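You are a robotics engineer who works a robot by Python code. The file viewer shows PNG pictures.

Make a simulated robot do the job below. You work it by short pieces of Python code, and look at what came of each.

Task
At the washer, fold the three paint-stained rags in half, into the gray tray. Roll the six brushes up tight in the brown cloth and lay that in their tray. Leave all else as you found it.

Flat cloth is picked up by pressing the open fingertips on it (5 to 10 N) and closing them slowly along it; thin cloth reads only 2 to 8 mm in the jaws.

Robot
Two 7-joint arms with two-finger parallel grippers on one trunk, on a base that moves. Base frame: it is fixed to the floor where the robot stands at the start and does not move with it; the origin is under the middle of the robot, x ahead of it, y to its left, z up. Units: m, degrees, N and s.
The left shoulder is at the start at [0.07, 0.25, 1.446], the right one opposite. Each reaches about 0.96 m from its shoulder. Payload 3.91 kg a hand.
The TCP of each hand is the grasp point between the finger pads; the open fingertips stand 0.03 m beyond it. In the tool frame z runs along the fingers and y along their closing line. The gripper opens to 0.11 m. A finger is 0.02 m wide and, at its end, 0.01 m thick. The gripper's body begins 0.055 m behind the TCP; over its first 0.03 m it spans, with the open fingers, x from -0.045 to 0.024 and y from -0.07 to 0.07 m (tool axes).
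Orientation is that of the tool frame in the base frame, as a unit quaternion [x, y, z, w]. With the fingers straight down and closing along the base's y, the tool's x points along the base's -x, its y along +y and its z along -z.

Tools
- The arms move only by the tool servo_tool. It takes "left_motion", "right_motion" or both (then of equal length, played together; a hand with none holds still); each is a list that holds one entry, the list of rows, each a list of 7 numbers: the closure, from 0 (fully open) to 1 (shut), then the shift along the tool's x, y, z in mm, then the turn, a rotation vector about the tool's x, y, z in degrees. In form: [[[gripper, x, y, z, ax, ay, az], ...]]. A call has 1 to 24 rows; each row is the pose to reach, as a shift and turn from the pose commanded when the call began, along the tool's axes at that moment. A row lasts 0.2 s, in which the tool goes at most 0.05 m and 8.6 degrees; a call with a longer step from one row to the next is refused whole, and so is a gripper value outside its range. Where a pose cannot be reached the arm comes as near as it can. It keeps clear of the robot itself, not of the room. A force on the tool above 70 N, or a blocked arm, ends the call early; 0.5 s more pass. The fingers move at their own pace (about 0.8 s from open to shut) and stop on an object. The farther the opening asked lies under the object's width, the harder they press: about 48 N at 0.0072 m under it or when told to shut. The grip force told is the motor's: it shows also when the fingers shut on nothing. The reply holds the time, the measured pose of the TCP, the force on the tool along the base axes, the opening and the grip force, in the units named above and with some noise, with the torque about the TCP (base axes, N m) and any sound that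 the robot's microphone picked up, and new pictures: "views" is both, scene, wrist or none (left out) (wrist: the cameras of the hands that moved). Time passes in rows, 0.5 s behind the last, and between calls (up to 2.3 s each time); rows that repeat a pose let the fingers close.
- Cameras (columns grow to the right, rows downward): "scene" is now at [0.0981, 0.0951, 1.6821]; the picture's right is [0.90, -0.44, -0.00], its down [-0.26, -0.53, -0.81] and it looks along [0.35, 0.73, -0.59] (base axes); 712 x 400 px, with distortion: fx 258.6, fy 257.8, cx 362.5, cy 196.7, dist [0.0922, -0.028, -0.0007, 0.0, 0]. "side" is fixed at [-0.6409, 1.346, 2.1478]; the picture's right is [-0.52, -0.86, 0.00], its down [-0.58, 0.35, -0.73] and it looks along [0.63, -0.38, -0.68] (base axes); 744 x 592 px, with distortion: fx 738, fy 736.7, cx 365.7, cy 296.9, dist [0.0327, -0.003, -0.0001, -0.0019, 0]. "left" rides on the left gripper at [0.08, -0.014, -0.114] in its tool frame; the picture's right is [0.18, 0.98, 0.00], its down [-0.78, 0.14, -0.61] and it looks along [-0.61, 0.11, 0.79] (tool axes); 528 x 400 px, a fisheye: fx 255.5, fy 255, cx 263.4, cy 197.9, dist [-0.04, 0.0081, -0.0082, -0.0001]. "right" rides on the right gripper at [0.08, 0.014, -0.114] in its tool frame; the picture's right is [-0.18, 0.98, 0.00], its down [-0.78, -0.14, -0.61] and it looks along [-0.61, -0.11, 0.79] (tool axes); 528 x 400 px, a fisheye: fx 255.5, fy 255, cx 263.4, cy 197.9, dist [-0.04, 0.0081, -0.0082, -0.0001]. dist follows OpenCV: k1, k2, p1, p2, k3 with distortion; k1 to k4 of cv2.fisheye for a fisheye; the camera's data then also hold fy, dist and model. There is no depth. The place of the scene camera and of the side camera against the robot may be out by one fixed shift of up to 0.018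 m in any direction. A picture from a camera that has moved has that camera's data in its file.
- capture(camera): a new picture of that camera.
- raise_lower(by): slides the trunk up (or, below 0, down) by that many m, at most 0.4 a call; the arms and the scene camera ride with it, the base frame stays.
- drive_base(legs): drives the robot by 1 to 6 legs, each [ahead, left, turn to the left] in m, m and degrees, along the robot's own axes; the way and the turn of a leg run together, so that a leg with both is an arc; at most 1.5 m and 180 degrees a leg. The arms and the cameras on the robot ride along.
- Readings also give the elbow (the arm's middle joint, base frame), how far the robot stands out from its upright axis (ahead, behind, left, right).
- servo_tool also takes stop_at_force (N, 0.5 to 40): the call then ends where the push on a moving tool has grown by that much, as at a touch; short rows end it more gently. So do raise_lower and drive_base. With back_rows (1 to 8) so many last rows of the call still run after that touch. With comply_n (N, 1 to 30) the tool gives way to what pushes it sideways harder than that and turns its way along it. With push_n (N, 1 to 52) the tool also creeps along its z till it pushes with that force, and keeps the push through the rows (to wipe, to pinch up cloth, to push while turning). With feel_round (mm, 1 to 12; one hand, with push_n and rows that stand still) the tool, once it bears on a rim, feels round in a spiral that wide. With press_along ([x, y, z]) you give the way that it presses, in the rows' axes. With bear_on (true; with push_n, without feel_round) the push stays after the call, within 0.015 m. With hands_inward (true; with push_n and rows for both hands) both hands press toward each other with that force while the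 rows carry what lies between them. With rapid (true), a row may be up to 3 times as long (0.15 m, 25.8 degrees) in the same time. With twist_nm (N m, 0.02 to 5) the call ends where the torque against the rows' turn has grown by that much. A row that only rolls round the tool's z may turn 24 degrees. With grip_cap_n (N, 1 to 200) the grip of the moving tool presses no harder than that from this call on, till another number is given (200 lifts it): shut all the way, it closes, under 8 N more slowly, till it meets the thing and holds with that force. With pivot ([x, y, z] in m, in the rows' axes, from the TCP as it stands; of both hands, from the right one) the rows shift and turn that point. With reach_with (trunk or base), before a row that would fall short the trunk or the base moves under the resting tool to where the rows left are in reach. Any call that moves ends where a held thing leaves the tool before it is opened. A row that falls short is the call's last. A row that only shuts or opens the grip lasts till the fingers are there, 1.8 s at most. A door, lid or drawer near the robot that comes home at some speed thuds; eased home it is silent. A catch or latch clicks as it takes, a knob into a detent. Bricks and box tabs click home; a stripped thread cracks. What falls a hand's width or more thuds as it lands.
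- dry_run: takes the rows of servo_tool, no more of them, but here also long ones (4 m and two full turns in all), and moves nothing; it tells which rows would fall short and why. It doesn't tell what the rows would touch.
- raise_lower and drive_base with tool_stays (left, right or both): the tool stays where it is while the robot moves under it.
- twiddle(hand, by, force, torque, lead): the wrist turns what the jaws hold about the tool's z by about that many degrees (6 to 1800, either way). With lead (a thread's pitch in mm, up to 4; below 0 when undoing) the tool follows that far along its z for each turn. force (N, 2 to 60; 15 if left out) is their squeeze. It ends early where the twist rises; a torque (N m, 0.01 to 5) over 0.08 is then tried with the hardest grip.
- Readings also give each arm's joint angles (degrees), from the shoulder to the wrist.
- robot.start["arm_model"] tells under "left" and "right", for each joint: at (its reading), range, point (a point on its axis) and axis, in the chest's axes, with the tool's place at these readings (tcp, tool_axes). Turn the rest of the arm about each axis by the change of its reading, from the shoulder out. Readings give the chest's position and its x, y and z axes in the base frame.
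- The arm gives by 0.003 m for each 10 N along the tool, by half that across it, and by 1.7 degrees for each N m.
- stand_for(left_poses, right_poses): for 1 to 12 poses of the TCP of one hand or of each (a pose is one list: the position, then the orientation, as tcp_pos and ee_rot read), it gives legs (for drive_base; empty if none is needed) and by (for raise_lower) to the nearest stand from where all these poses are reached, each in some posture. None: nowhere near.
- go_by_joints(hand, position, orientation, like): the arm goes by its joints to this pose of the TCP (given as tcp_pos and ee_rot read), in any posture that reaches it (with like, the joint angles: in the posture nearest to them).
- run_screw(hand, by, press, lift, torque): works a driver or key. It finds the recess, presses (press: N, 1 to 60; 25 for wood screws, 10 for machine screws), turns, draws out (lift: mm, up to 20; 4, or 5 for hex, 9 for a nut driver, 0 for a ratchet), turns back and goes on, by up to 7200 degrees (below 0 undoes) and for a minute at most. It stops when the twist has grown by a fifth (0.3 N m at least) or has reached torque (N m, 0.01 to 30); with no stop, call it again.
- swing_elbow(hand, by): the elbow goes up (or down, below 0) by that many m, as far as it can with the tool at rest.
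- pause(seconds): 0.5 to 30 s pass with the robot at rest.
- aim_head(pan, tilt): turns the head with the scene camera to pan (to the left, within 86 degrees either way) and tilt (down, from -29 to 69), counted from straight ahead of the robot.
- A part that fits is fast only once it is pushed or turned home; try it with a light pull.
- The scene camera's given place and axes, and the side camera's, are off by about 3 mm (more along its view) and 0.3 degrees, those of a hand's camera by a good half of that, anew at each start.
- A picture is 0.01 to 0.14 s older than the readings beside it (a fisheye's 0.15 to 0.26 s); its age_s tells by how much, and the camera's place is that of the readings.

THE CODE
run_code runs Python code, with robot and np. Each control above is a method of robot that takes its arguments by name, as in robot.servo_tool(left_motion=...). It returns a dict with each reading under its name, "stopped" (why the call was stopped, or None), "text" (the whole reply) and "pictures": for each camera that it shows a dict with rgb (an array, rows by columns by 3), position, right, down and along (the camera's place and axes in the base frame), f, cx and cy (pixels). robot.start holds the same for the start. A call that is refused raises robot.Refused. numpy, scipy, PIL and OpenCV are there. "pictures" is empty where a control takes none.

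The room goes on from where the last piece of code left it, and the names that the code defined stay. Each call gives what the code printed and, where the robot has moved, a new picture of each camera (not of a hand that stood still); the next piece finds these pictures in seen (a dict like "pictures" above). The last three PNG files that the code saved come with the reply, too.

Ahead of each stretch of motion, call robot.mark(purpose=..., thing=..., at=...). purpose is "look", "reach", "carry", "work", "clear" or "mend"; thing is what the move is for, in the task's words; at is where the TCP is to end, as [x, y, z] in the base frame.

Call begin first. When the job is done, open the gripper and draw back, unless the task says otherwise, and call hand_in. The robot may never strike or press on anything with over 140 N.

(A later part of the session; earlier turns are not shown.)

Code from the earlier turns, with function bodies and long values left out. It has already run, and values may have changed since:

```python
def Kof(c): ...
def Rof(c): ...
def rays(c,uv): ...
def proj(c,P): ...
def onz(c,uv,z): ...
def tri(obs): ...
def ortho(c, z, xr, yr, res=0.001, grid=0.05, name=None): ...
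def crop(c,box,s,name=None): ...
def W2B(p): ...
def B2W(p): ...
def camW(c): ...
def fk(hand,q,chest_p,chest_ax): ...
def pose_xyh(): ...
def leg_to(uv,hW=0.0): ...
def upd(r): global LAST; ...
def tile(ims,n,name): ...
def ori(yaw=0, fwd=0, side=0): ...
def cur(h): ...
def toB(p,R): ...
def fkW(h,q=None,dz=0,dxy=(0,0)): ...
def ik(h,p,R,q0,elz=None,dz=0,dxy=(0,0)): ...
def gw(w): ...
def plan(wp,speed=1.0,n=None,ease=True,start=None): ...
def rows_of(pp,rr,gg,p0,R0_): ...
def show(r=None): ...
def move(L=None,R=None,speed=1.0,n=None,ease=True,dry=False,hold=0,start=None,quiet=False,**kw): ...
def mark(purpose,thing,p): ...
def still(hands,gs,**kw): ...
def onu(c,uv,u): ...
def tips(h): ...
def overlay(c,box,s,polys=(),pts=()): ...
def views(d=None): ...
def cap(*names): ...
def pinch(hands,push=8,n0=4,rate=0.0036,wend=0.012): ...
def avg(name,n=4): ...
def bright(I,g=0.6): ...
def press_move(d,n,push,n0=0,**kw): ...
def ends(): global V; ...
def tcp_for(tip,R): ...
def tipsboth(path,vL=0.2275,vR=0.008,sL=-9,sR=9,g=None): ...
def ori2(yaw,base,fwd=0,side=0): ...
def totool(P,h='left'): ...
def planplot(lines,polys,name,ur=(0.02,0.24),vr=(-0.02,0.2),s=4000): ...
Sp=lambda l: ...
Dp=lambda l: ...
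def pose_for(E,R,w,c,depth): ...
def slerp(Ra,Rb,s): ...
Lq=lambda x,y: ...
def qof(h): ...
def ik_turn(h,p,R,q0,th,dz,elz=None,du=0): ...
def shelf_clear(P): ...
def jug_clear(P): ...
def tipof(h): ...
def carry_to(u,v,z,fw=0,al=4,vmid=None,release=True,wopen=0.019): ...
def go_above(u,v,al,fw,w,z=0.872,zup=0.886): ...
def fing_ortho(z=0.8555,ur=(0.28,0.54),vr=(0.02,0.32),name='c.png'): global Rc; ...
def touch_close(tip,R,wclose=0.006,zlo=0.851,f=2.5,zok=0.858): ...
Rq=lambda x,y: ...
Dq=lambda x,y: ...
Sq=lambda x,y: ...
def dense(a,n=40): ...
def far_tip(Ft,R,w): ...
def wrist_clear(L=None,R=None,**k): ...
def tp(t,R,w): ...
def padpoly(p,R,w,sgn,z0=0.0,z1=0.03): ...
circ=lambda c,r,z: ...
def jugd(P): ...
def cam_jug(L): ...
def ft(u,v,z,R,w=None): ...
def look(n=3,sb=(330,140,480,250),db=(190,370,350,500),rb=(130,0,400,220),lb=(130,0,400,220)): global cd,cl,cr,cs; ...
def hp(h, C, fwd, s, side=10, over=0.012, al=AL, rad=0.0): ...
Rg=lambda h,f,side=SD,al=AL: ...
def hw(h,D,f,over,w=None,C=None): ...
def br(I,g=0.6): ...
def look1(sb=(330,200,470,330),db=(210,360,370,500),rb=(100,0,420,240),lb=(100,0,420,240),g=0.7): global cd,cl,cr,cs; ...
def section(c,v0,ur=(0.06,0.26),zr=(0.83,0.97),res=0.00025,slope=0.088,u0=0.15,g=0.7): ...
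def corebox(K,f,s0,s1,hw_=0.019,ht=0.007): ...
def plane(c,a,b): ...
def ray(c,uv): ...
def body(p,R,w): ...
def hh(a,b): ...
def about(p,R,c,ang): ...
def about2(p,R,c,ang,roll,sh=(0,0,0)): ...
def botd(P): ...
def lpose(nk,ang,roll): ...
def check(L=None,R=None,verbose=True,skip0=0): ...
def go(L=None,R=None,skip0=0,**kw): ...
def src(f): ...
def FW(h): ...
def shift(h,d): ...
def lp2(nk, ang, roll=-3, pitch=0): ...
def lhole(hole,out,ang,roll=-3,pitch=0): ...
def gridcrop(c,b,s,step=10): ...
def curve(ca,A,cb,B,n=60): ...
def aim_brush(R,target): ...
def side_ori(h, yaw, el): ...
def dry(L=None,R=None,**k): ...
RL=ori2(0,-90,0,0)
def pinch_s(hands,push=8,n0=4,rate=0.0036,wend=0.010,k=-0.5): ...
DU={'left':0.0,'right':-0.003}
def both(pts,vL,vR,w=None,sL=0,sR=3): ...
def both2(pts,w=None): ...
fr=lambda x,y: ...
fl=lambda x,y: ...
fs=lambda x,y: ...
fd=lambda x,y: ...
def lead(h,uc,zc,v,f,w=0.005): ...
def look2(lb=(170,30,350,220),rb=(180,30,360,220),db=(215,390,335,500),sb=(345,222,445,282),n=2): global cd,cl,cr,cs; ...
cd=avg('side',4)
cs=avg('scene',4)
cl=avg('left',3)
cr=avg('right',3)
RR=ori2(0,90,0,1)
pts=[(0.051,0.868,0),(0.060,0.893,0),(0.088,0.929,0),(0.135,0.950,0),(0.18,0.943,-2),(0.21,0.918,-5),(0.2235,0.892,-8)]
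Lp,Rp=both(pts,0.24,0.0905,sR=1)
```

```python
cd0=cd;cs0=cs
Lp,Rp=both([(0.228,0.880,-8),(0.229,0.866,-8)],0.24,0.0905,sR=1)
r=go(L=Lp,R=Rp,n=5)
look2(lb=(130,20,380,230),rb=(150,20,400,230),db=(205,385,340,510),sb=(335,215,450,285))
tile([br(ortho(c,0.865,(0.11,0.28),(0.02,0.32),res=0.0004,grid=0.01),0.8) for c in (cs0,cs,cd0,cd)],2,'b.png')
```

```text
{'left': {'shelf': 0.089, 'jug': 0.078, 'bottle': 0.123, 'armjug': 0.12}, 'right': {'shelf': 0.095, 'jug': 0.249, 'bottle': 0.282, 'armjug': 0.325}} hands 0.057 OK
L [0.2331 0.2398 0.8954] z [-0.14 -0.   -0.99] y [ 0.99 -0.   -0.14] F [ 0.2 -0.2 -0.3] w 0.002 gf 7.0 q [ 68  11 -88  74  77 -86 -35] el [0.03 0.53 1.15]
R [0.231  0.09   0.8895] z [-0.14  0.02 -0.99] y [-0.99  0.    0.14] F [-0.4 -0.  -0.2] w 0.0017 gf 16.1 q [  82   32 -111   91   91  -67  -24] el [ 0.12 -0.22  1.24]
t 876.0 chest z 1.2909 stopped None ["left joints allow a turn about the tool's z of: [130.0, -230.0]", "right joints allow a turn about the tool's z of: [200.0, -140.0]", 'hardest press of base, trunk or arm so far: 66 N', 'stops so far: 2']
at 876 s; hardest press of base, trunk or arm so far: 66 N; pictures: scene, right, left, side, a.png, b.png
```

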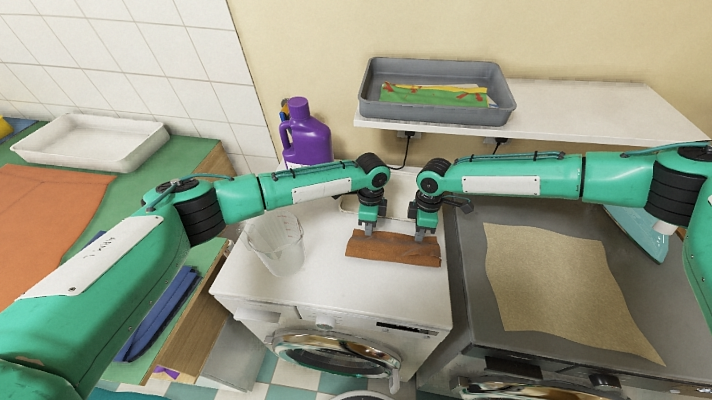

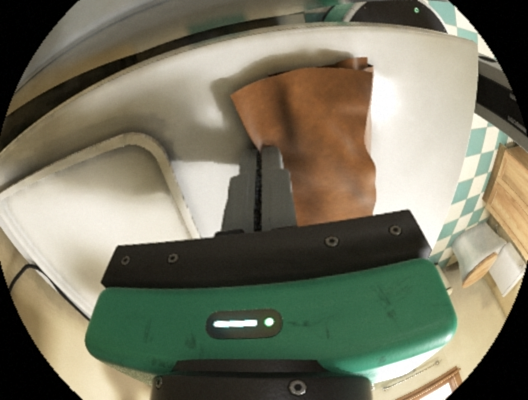

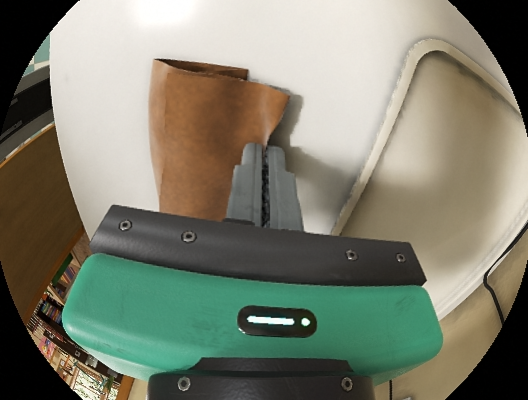

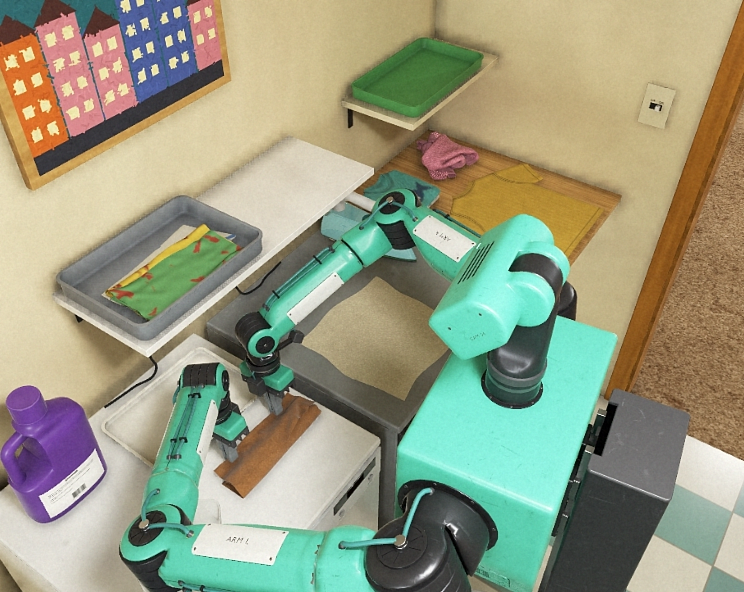

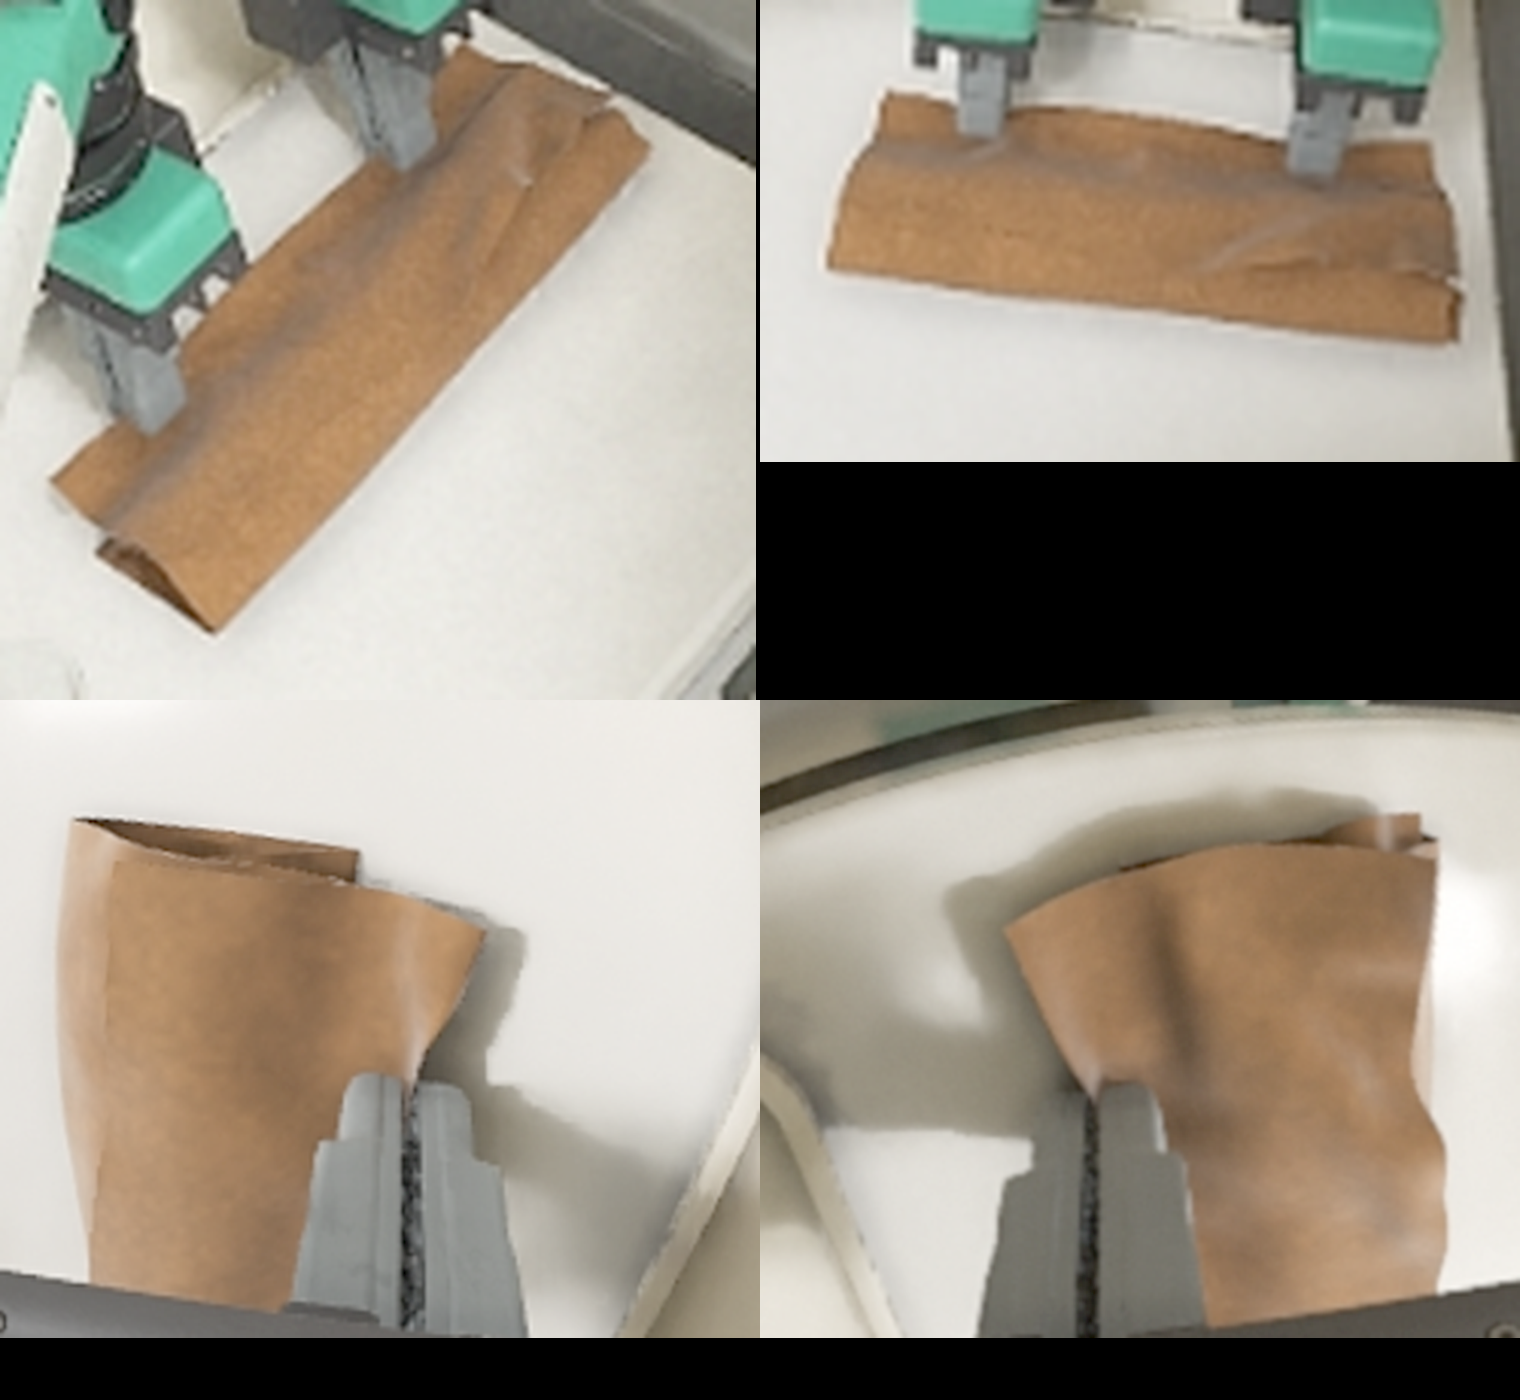

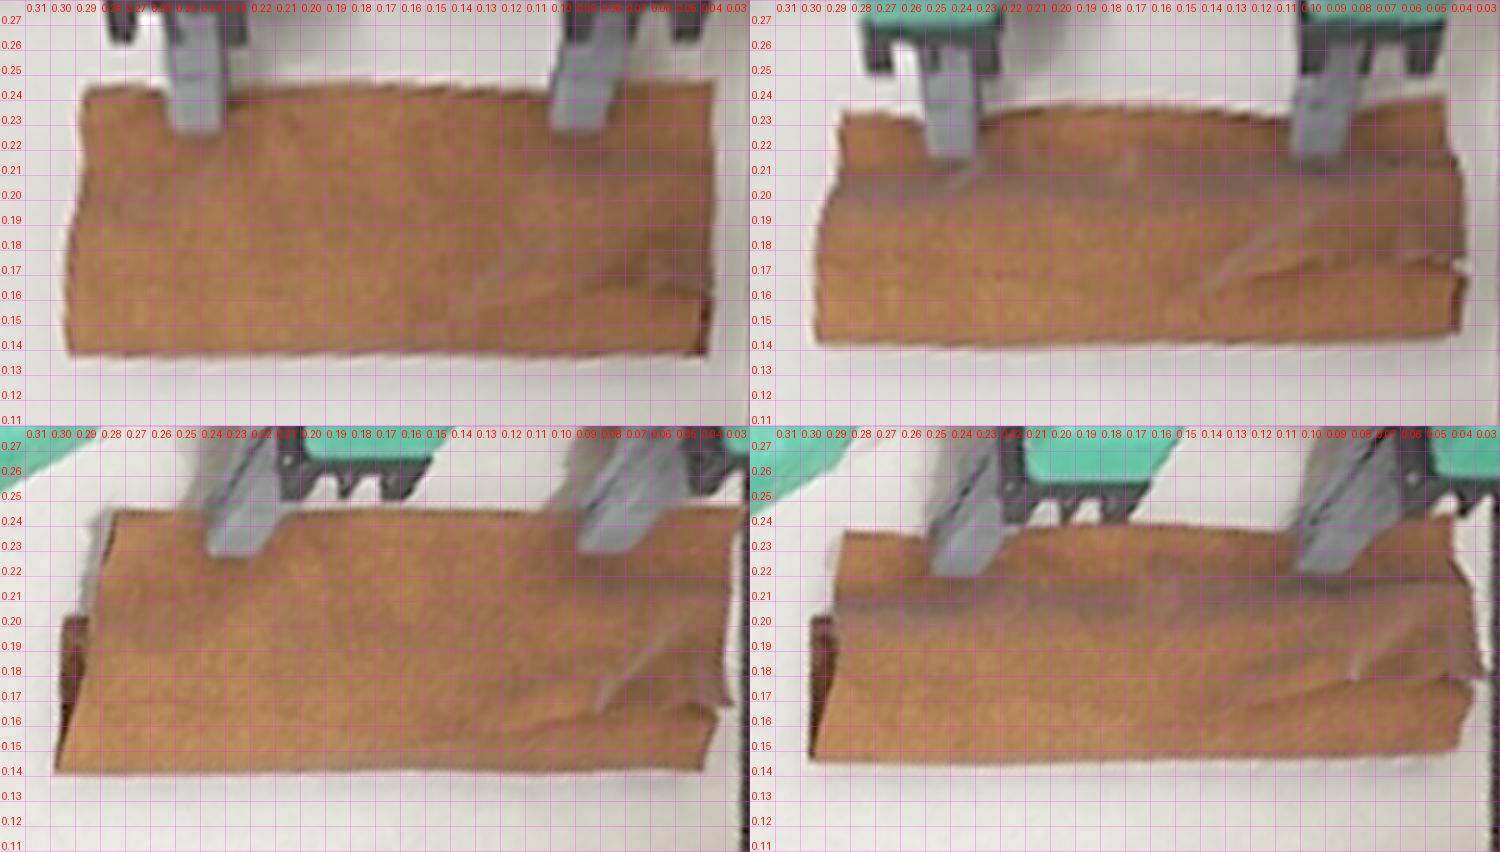

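```python
mark('clear','brown cloth',tcp_for((0.235,0.24,0.91),ori2(0,-90,-6,0)))
Lp,Rp=both([(0.2335,0.866,-8)],0.24,0.0905,w=0.012,sR=1)
r=go(L=Lp,R=Rp,n=2,ease=False,quiet=True)
def leadf(h,uc,zc,v,f,w=0.005,setw=True):
    R=ori2(0,-90 if h=='left' else 90,f,0); a=np.radians(f); o=w/2+0.01
    return ft(uc-o*np.cos(a),v,zc-o*np.sin(a),R,w if setw else None)
Lp,Rp=both([(0.236,0.895,-7),(0.205,0.918,-4)],0.238,0.092,w=0.012,sR=1)
Lp+=[leadf('left',0.155,0.908,0.23,0),leadf('left',0.145,0.886,0.228,0)]
Rp+=[leadf('right',0.155,0.903,0.097,0),leadf('right',0.146,0.881,0.099,0)]
mark('reach','brown cloth',Lp[-1][0])
r=go(L=Lp,R=Rp,speed=0.7)
look2(lb=(200,20,400,230),rb=(130,20,330,230),db=(205,385,340,510),sb=(335,215,450,285),n=3)
```

```text
{'left': {'shelf': 0.096, 'jug': 0.08, 'bottle': 0.119, 'armjug': 0.113}, 'right': {'shelf': 0.102, 'jug': 0.25, 'bottle': 0.281, 'armjug': 0.328}} hands 0.057 OK
{'left': {'shelf': 0.077, 'jug': 0.053, 'bottle': 0.119, 'armjug': 0.128}, 'right': {'shelf': 0.083, 'jug': 0.227, 'bottle': 0.279, 'armjug': 0.296}} hands 0.035 OK
L [0.1329 0.228  0.9172] z [-0.01  0.   -1.  ] y [ 1.   -0.   -0.01] F [ 0.5 -0.1 -0.4] w 0.0061 gf 0.0 q [ 68  18 -91 100  68 -86 -15] el [0.02 0.58 1.14]
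R [0.1329 0.0988 0.9105] z [ 0.01 -0.   -1.  ] y [-1.    0.   -0.01] F [-0.1 -0.1 -0.3] w 0.0058 gf 0.1 q [  86   35 -116  113   74  -66    1] el [ 0.11 -0.24  1.26]
t 878.8 chest z 1.2922 stopped None ["left joints allow a turn about the tool's z of: [160.0, -150.0]", "right joints allow a turn about the tool's z of: [150.0, -170.0]", 'hardest press of base, trunk or arm so far: 66 N', 'stops so far: 2']
at 879 s; hardest press of base, trunk or arm so far: 66 N; pictures: scene, right, left, side, a.png
```

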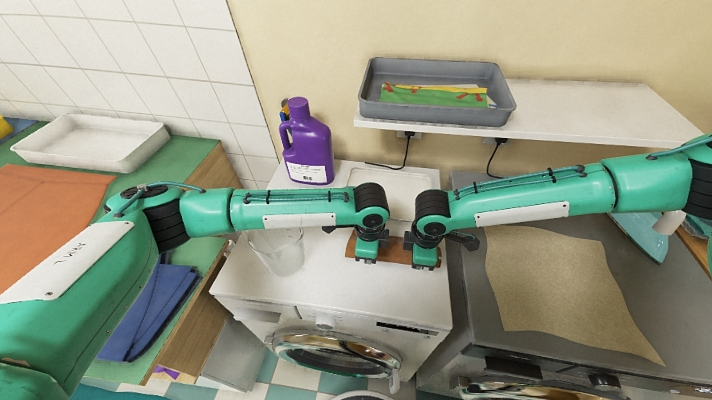

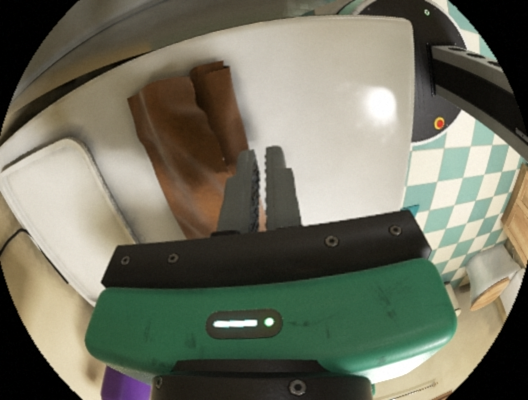

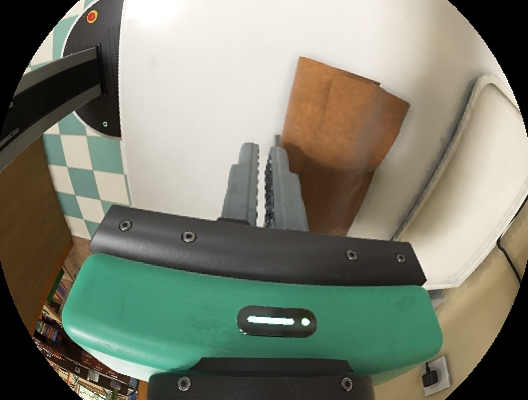

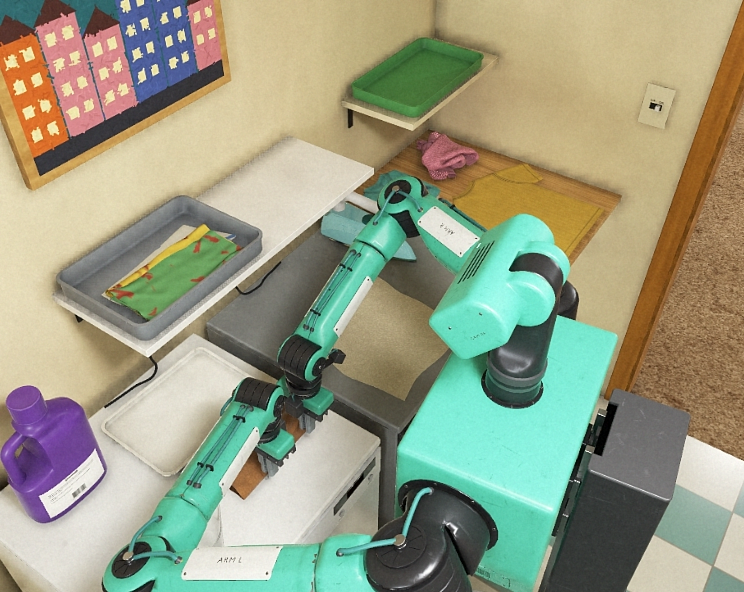

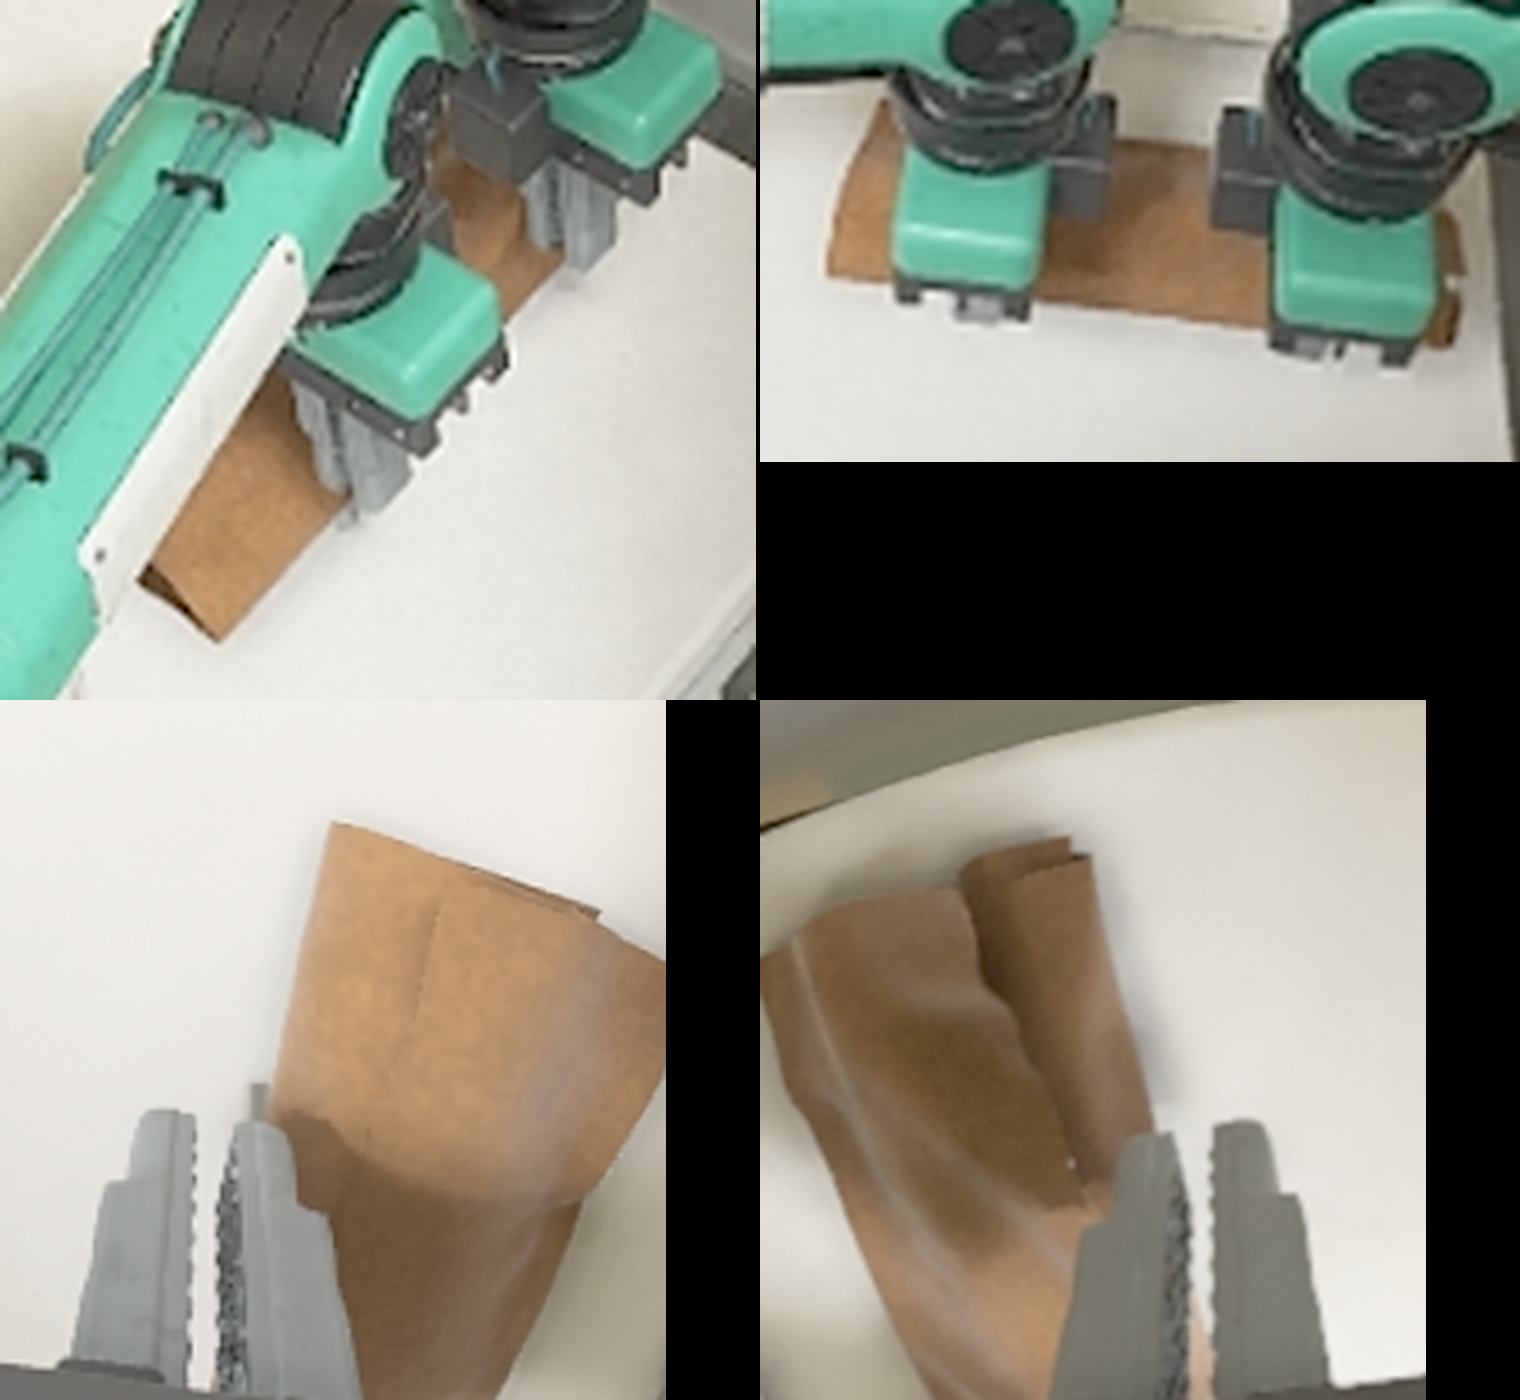

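```python
cr=avg('right',6); cl=avg('left',6); cd=avg('side',4)
tile([gridcrop(cl,(280,50,400,200),5),gridcrop(cr,(160,55,260,205),5),gridcrop(cd,(220,410,310,505),7.8)],3,'a.png')
for z in (0.876,0.88,0.884,0.888):
    print(z,[np.round(onz(cl,p,z)[0],3) for p in ((333,76),(322,100),(311,130))],[np.round(onz(cr,p,z-0.0058)[0],3) for p in ((191,79),(197,105),(210,125),(223,160))])
```

```text
0.876 [array([0.163, 0.29 , 0.876]), array([0.161, 0.272, 0.876]), array([0.159, 0.25 , 0.876])] [array([0.168, 0.039, 0.87 ]), array([0.169, 0.056, 0.87 ]), array([0.164, 0.072, 0.87 ]), array([0.163, 0.099, 0.87 ])]
0.88 [array([0.162, 0.29 , 0.88 ]), array([0.16 , 0.273, 0.88 ]), array([0.158, 0.252, 0.88 ])] [array([0.167, 0.038, 0.874]), array([0.167, 0.055, 0.874]), array([0.163, 0.07 , 0.874]), array([0.161, 0.097, 0.874])]
0.884 [array([0.161, 0.29 , 0.884]), array([0.158, 0.274, 0.884]), array([0.157, 0.253, 0.884])] [array([0.165, 0.038, 0.878]), array([0.166, 0.054, 0.878]), array([0.162, 0.069, 0.878]), array([0.16 , 0.095, 0.878])]
0.888 [array([0.16 , 0.291, 0.888]), array([0.157, 0.275, 0.888]), array([0.156, 0.255, 0.888])] [array([0.164, 0.037, 0.882]), array([0.165, 0.053, 0.882]), array([0.161, 0.068, 0.882]), array([0.159, 0.093, 0.882])]
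at 879 s; hardest press of base, trunk or arm so far: 66 N; pictures: none, as the robot has not moved
```

```python
tile([gridcrop(cl,(280,50,400,200),5),gridcrop(cr,(160,55,260,205),5),gridcrop(cd,(220,430,290,505),9)],2,'a.png')
```

```text
at 879 s; hardest press of base, trunk or arm so far: 66 N; pictures: a.png
```

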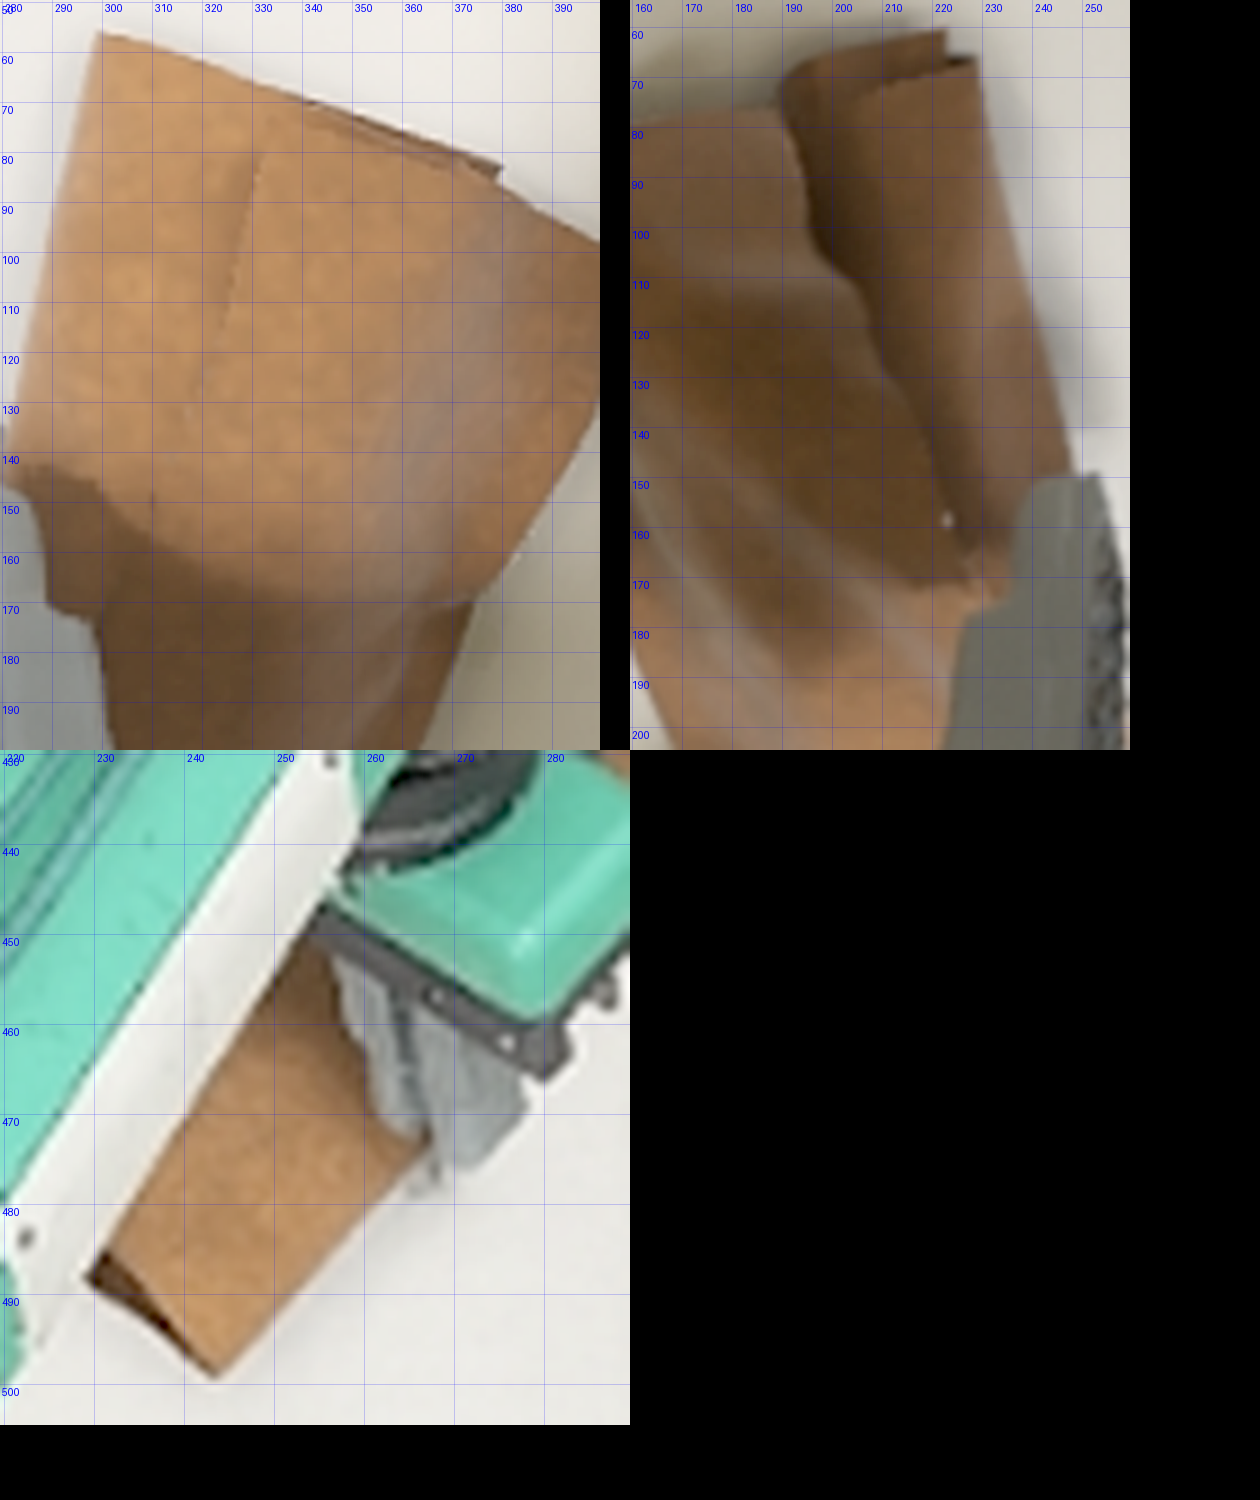

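```python
PF=[(0.152,0.8818,0),(0.162,0.8828,-2),(0.178,0.883,-4),(0.194,0.8828,-7),(0.212,0.879,-10),(0.228,0.870,-10),(0.245,0.862,-6),(0.262,0.8605,0),(0.278,0.862,5)]
Lp=[leadf('left',u,z,0.228,f,setw=False) for u,z,f in PF]; Rp=[leadf('right',u,z-0.0058,0.099,f,setw=False) for u,z,f in PF]
mark('work','brown cloth',Lp[-1][0])
r=go(L=Lp[:4],R=Rp[:4],n=10)
look2(lb=(170,20,370,230),rb=(160,20,360,230),db=(205,385,340,510),sb=(335,215,450,285))
```

```text
{'left': {'shelf': 0.128, 'jug': 0.047, 'bottle': 0.175, 'armjug': 0.117}, 'right': {'shelf': 0.132, 'jug': 0.226, 'bottle': 0.29, 'armjug': 0.295}} hands 0.035 OK
L [0.1859 0.2283 0.913 ] z [-0.12 -0.   -0.99] y [ 0.99 -0.   -0.12] F [-0.  -0.1 -0.6] w 0.0061 gf 0.0 q [ 68  14 -89  86  75 -87 -26] el [0.03 0.55 1.15]
R [0.1854 0.0989 0.9082] z [-0.13  0.   -0.99] y [-0.99  0.    0.13] F [-0.2 -0.4 -0.2] w 0.0058 gf 0.1 q [  85   33 -113  100   88  -68  -15] el [ 0.11 -0.23  1.25]
t 881.0 chest z 1.2922 stopped None ["left joints allow a turn about the tool's z of: [140.0, -150.0]", "right joints allow a turn about the tool's z of: [150.0, -150.0]", 'hardest press of base, trunk or arm so far: 66 N', 'stops so far: 2']
at 881 s; hardest press of base, trunk or arm so far: 66 N; pictures: scene, right, left, side, a.png
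```

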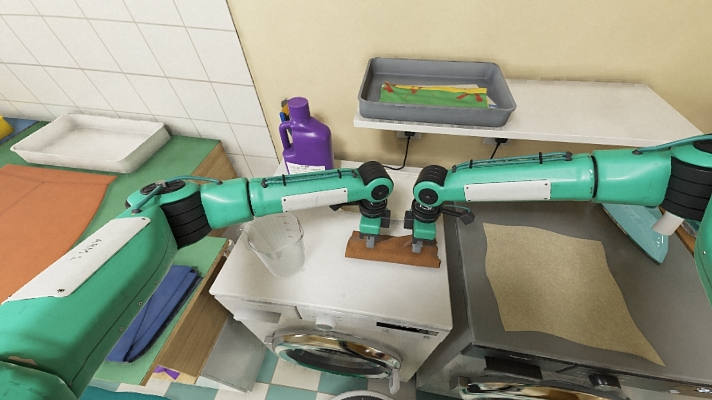

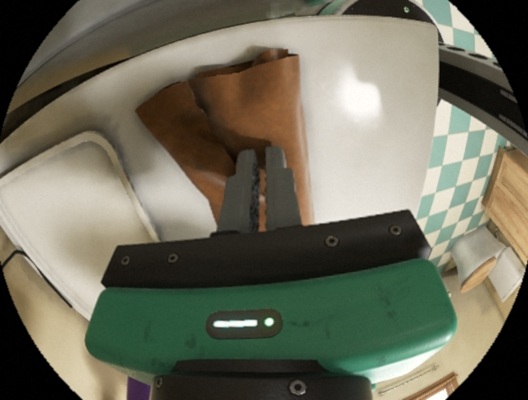

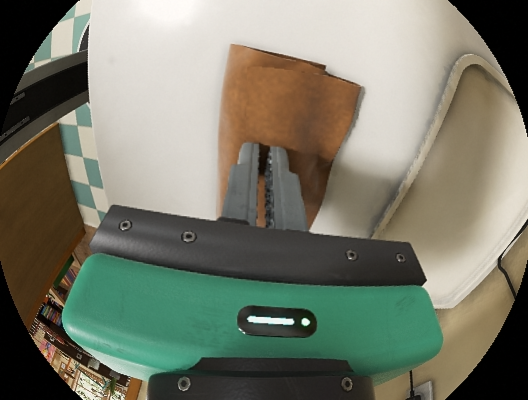

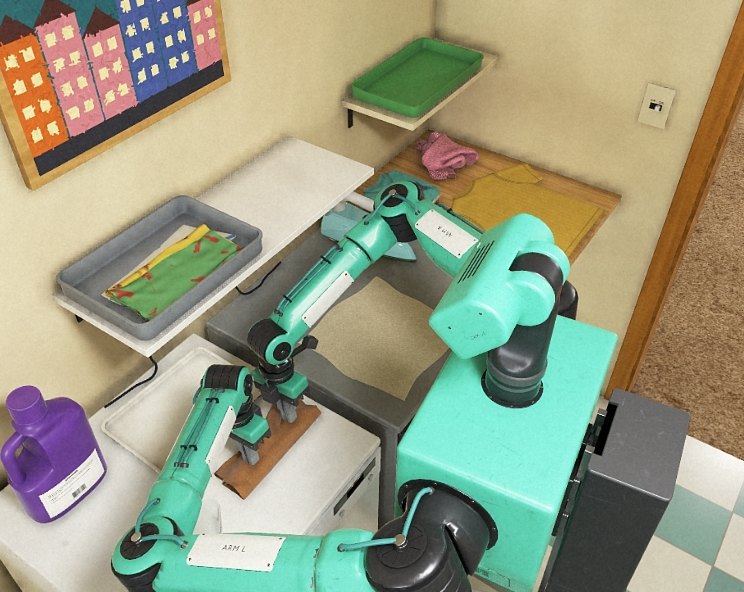

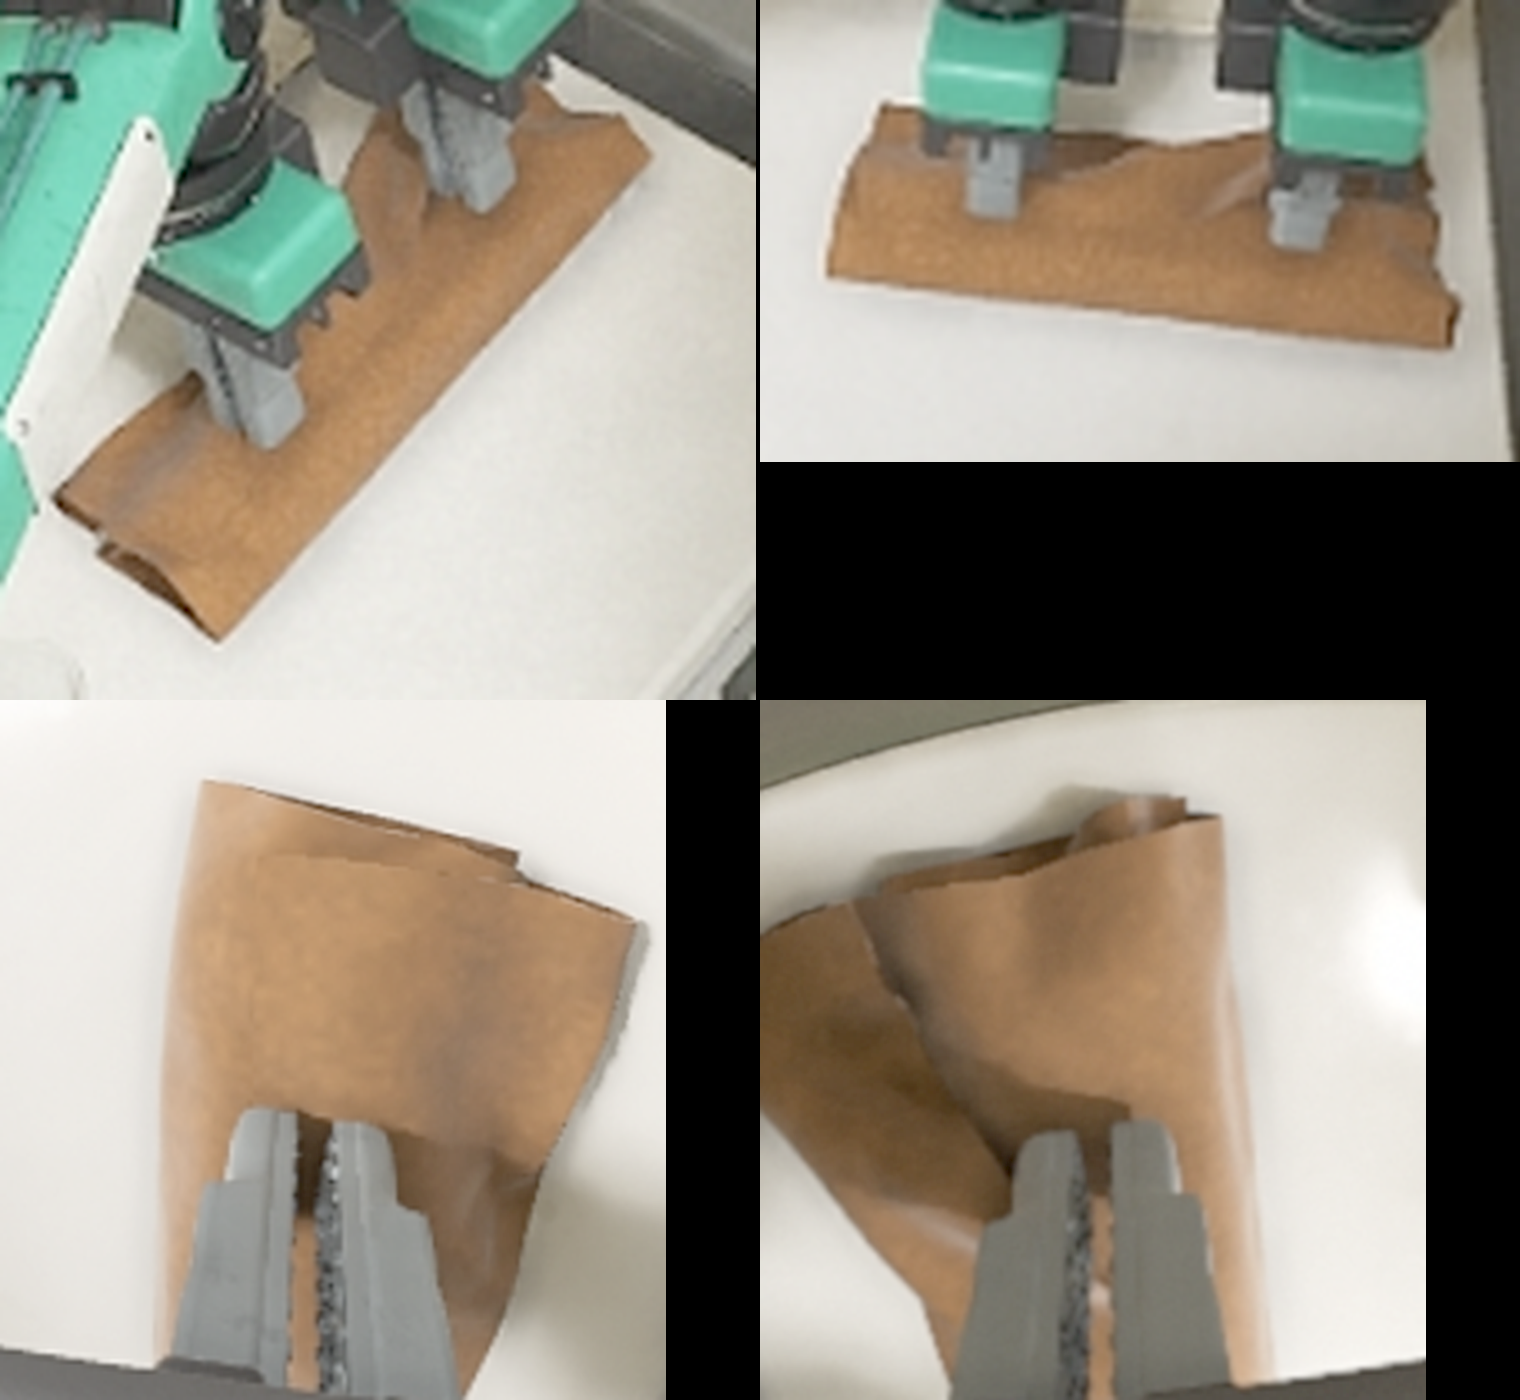

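```python
Lq=[leadf('left',0.185,0.893,0.226,-5,setw=False),leadf('left',0.152,0.892,0.221,-4,setw=False),leadf('left',0.146,0.880,0.218,-4,setw=False)]
Rq=[leadf('right',u,z-0.0058,0.099,f,setw=False) for u,z,f in ((0.203,0.8815,-8),(0.213,0.879,-10),(0.224,0.873,-10))]
mark('mend','brown cloth',Lq[-1][0])
r=go(L=Lq,R=Rq,n=8)
look2(lb=(200,40,400,230),rb=(160,20,360,230),db=(205,385,340,510),sb=(335,215,450,285),n=3)
```

```text
{'left': {'shelf': 0.149, 'jug': 0.055, 'bottle': 0.195, 'armjug': 0.124}, 'right': {'shelf': 0.103, 'jug': 0.231, 'bottle': 0.276, 'armjug': 0.305}} hands 0.035 OK
L [0.1349 0.2185 0.9112] z [-0.07  0.   -1.  ] y [ 1.    0.01 -0.07] F [ 0.2 -0.4 -0.7] w 0.0061 gf 0.1 q [ 67  16 -91  96  71 -86 -17] el [0.02 0.57 1.14]
R [0.2164 0.0994 0.8997] z [-0.17 -0.   -0.99] y [-0.99  0.    0.17] F [-0.2 -0.2 -0.4] w 0.0041 gf 0.1 q [  84   31 -112   92   93  -69  -22] el [ 0.12 -0.21  1.25]
t 884.1 chest z 1.2915 stopped None ["left joints allow a turn about the tool's z of: [150.0, -210.0]", "right joints allow a turn about the tool's z of: [190.0, -140.0]", 'hardest press of base, trunk or arm so far: 66 N', 'stops so far: 2']
at 884 s; hardest press of base, trunk or arm so far: 66 N; pictures: scene, right, left, side, a.png
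```

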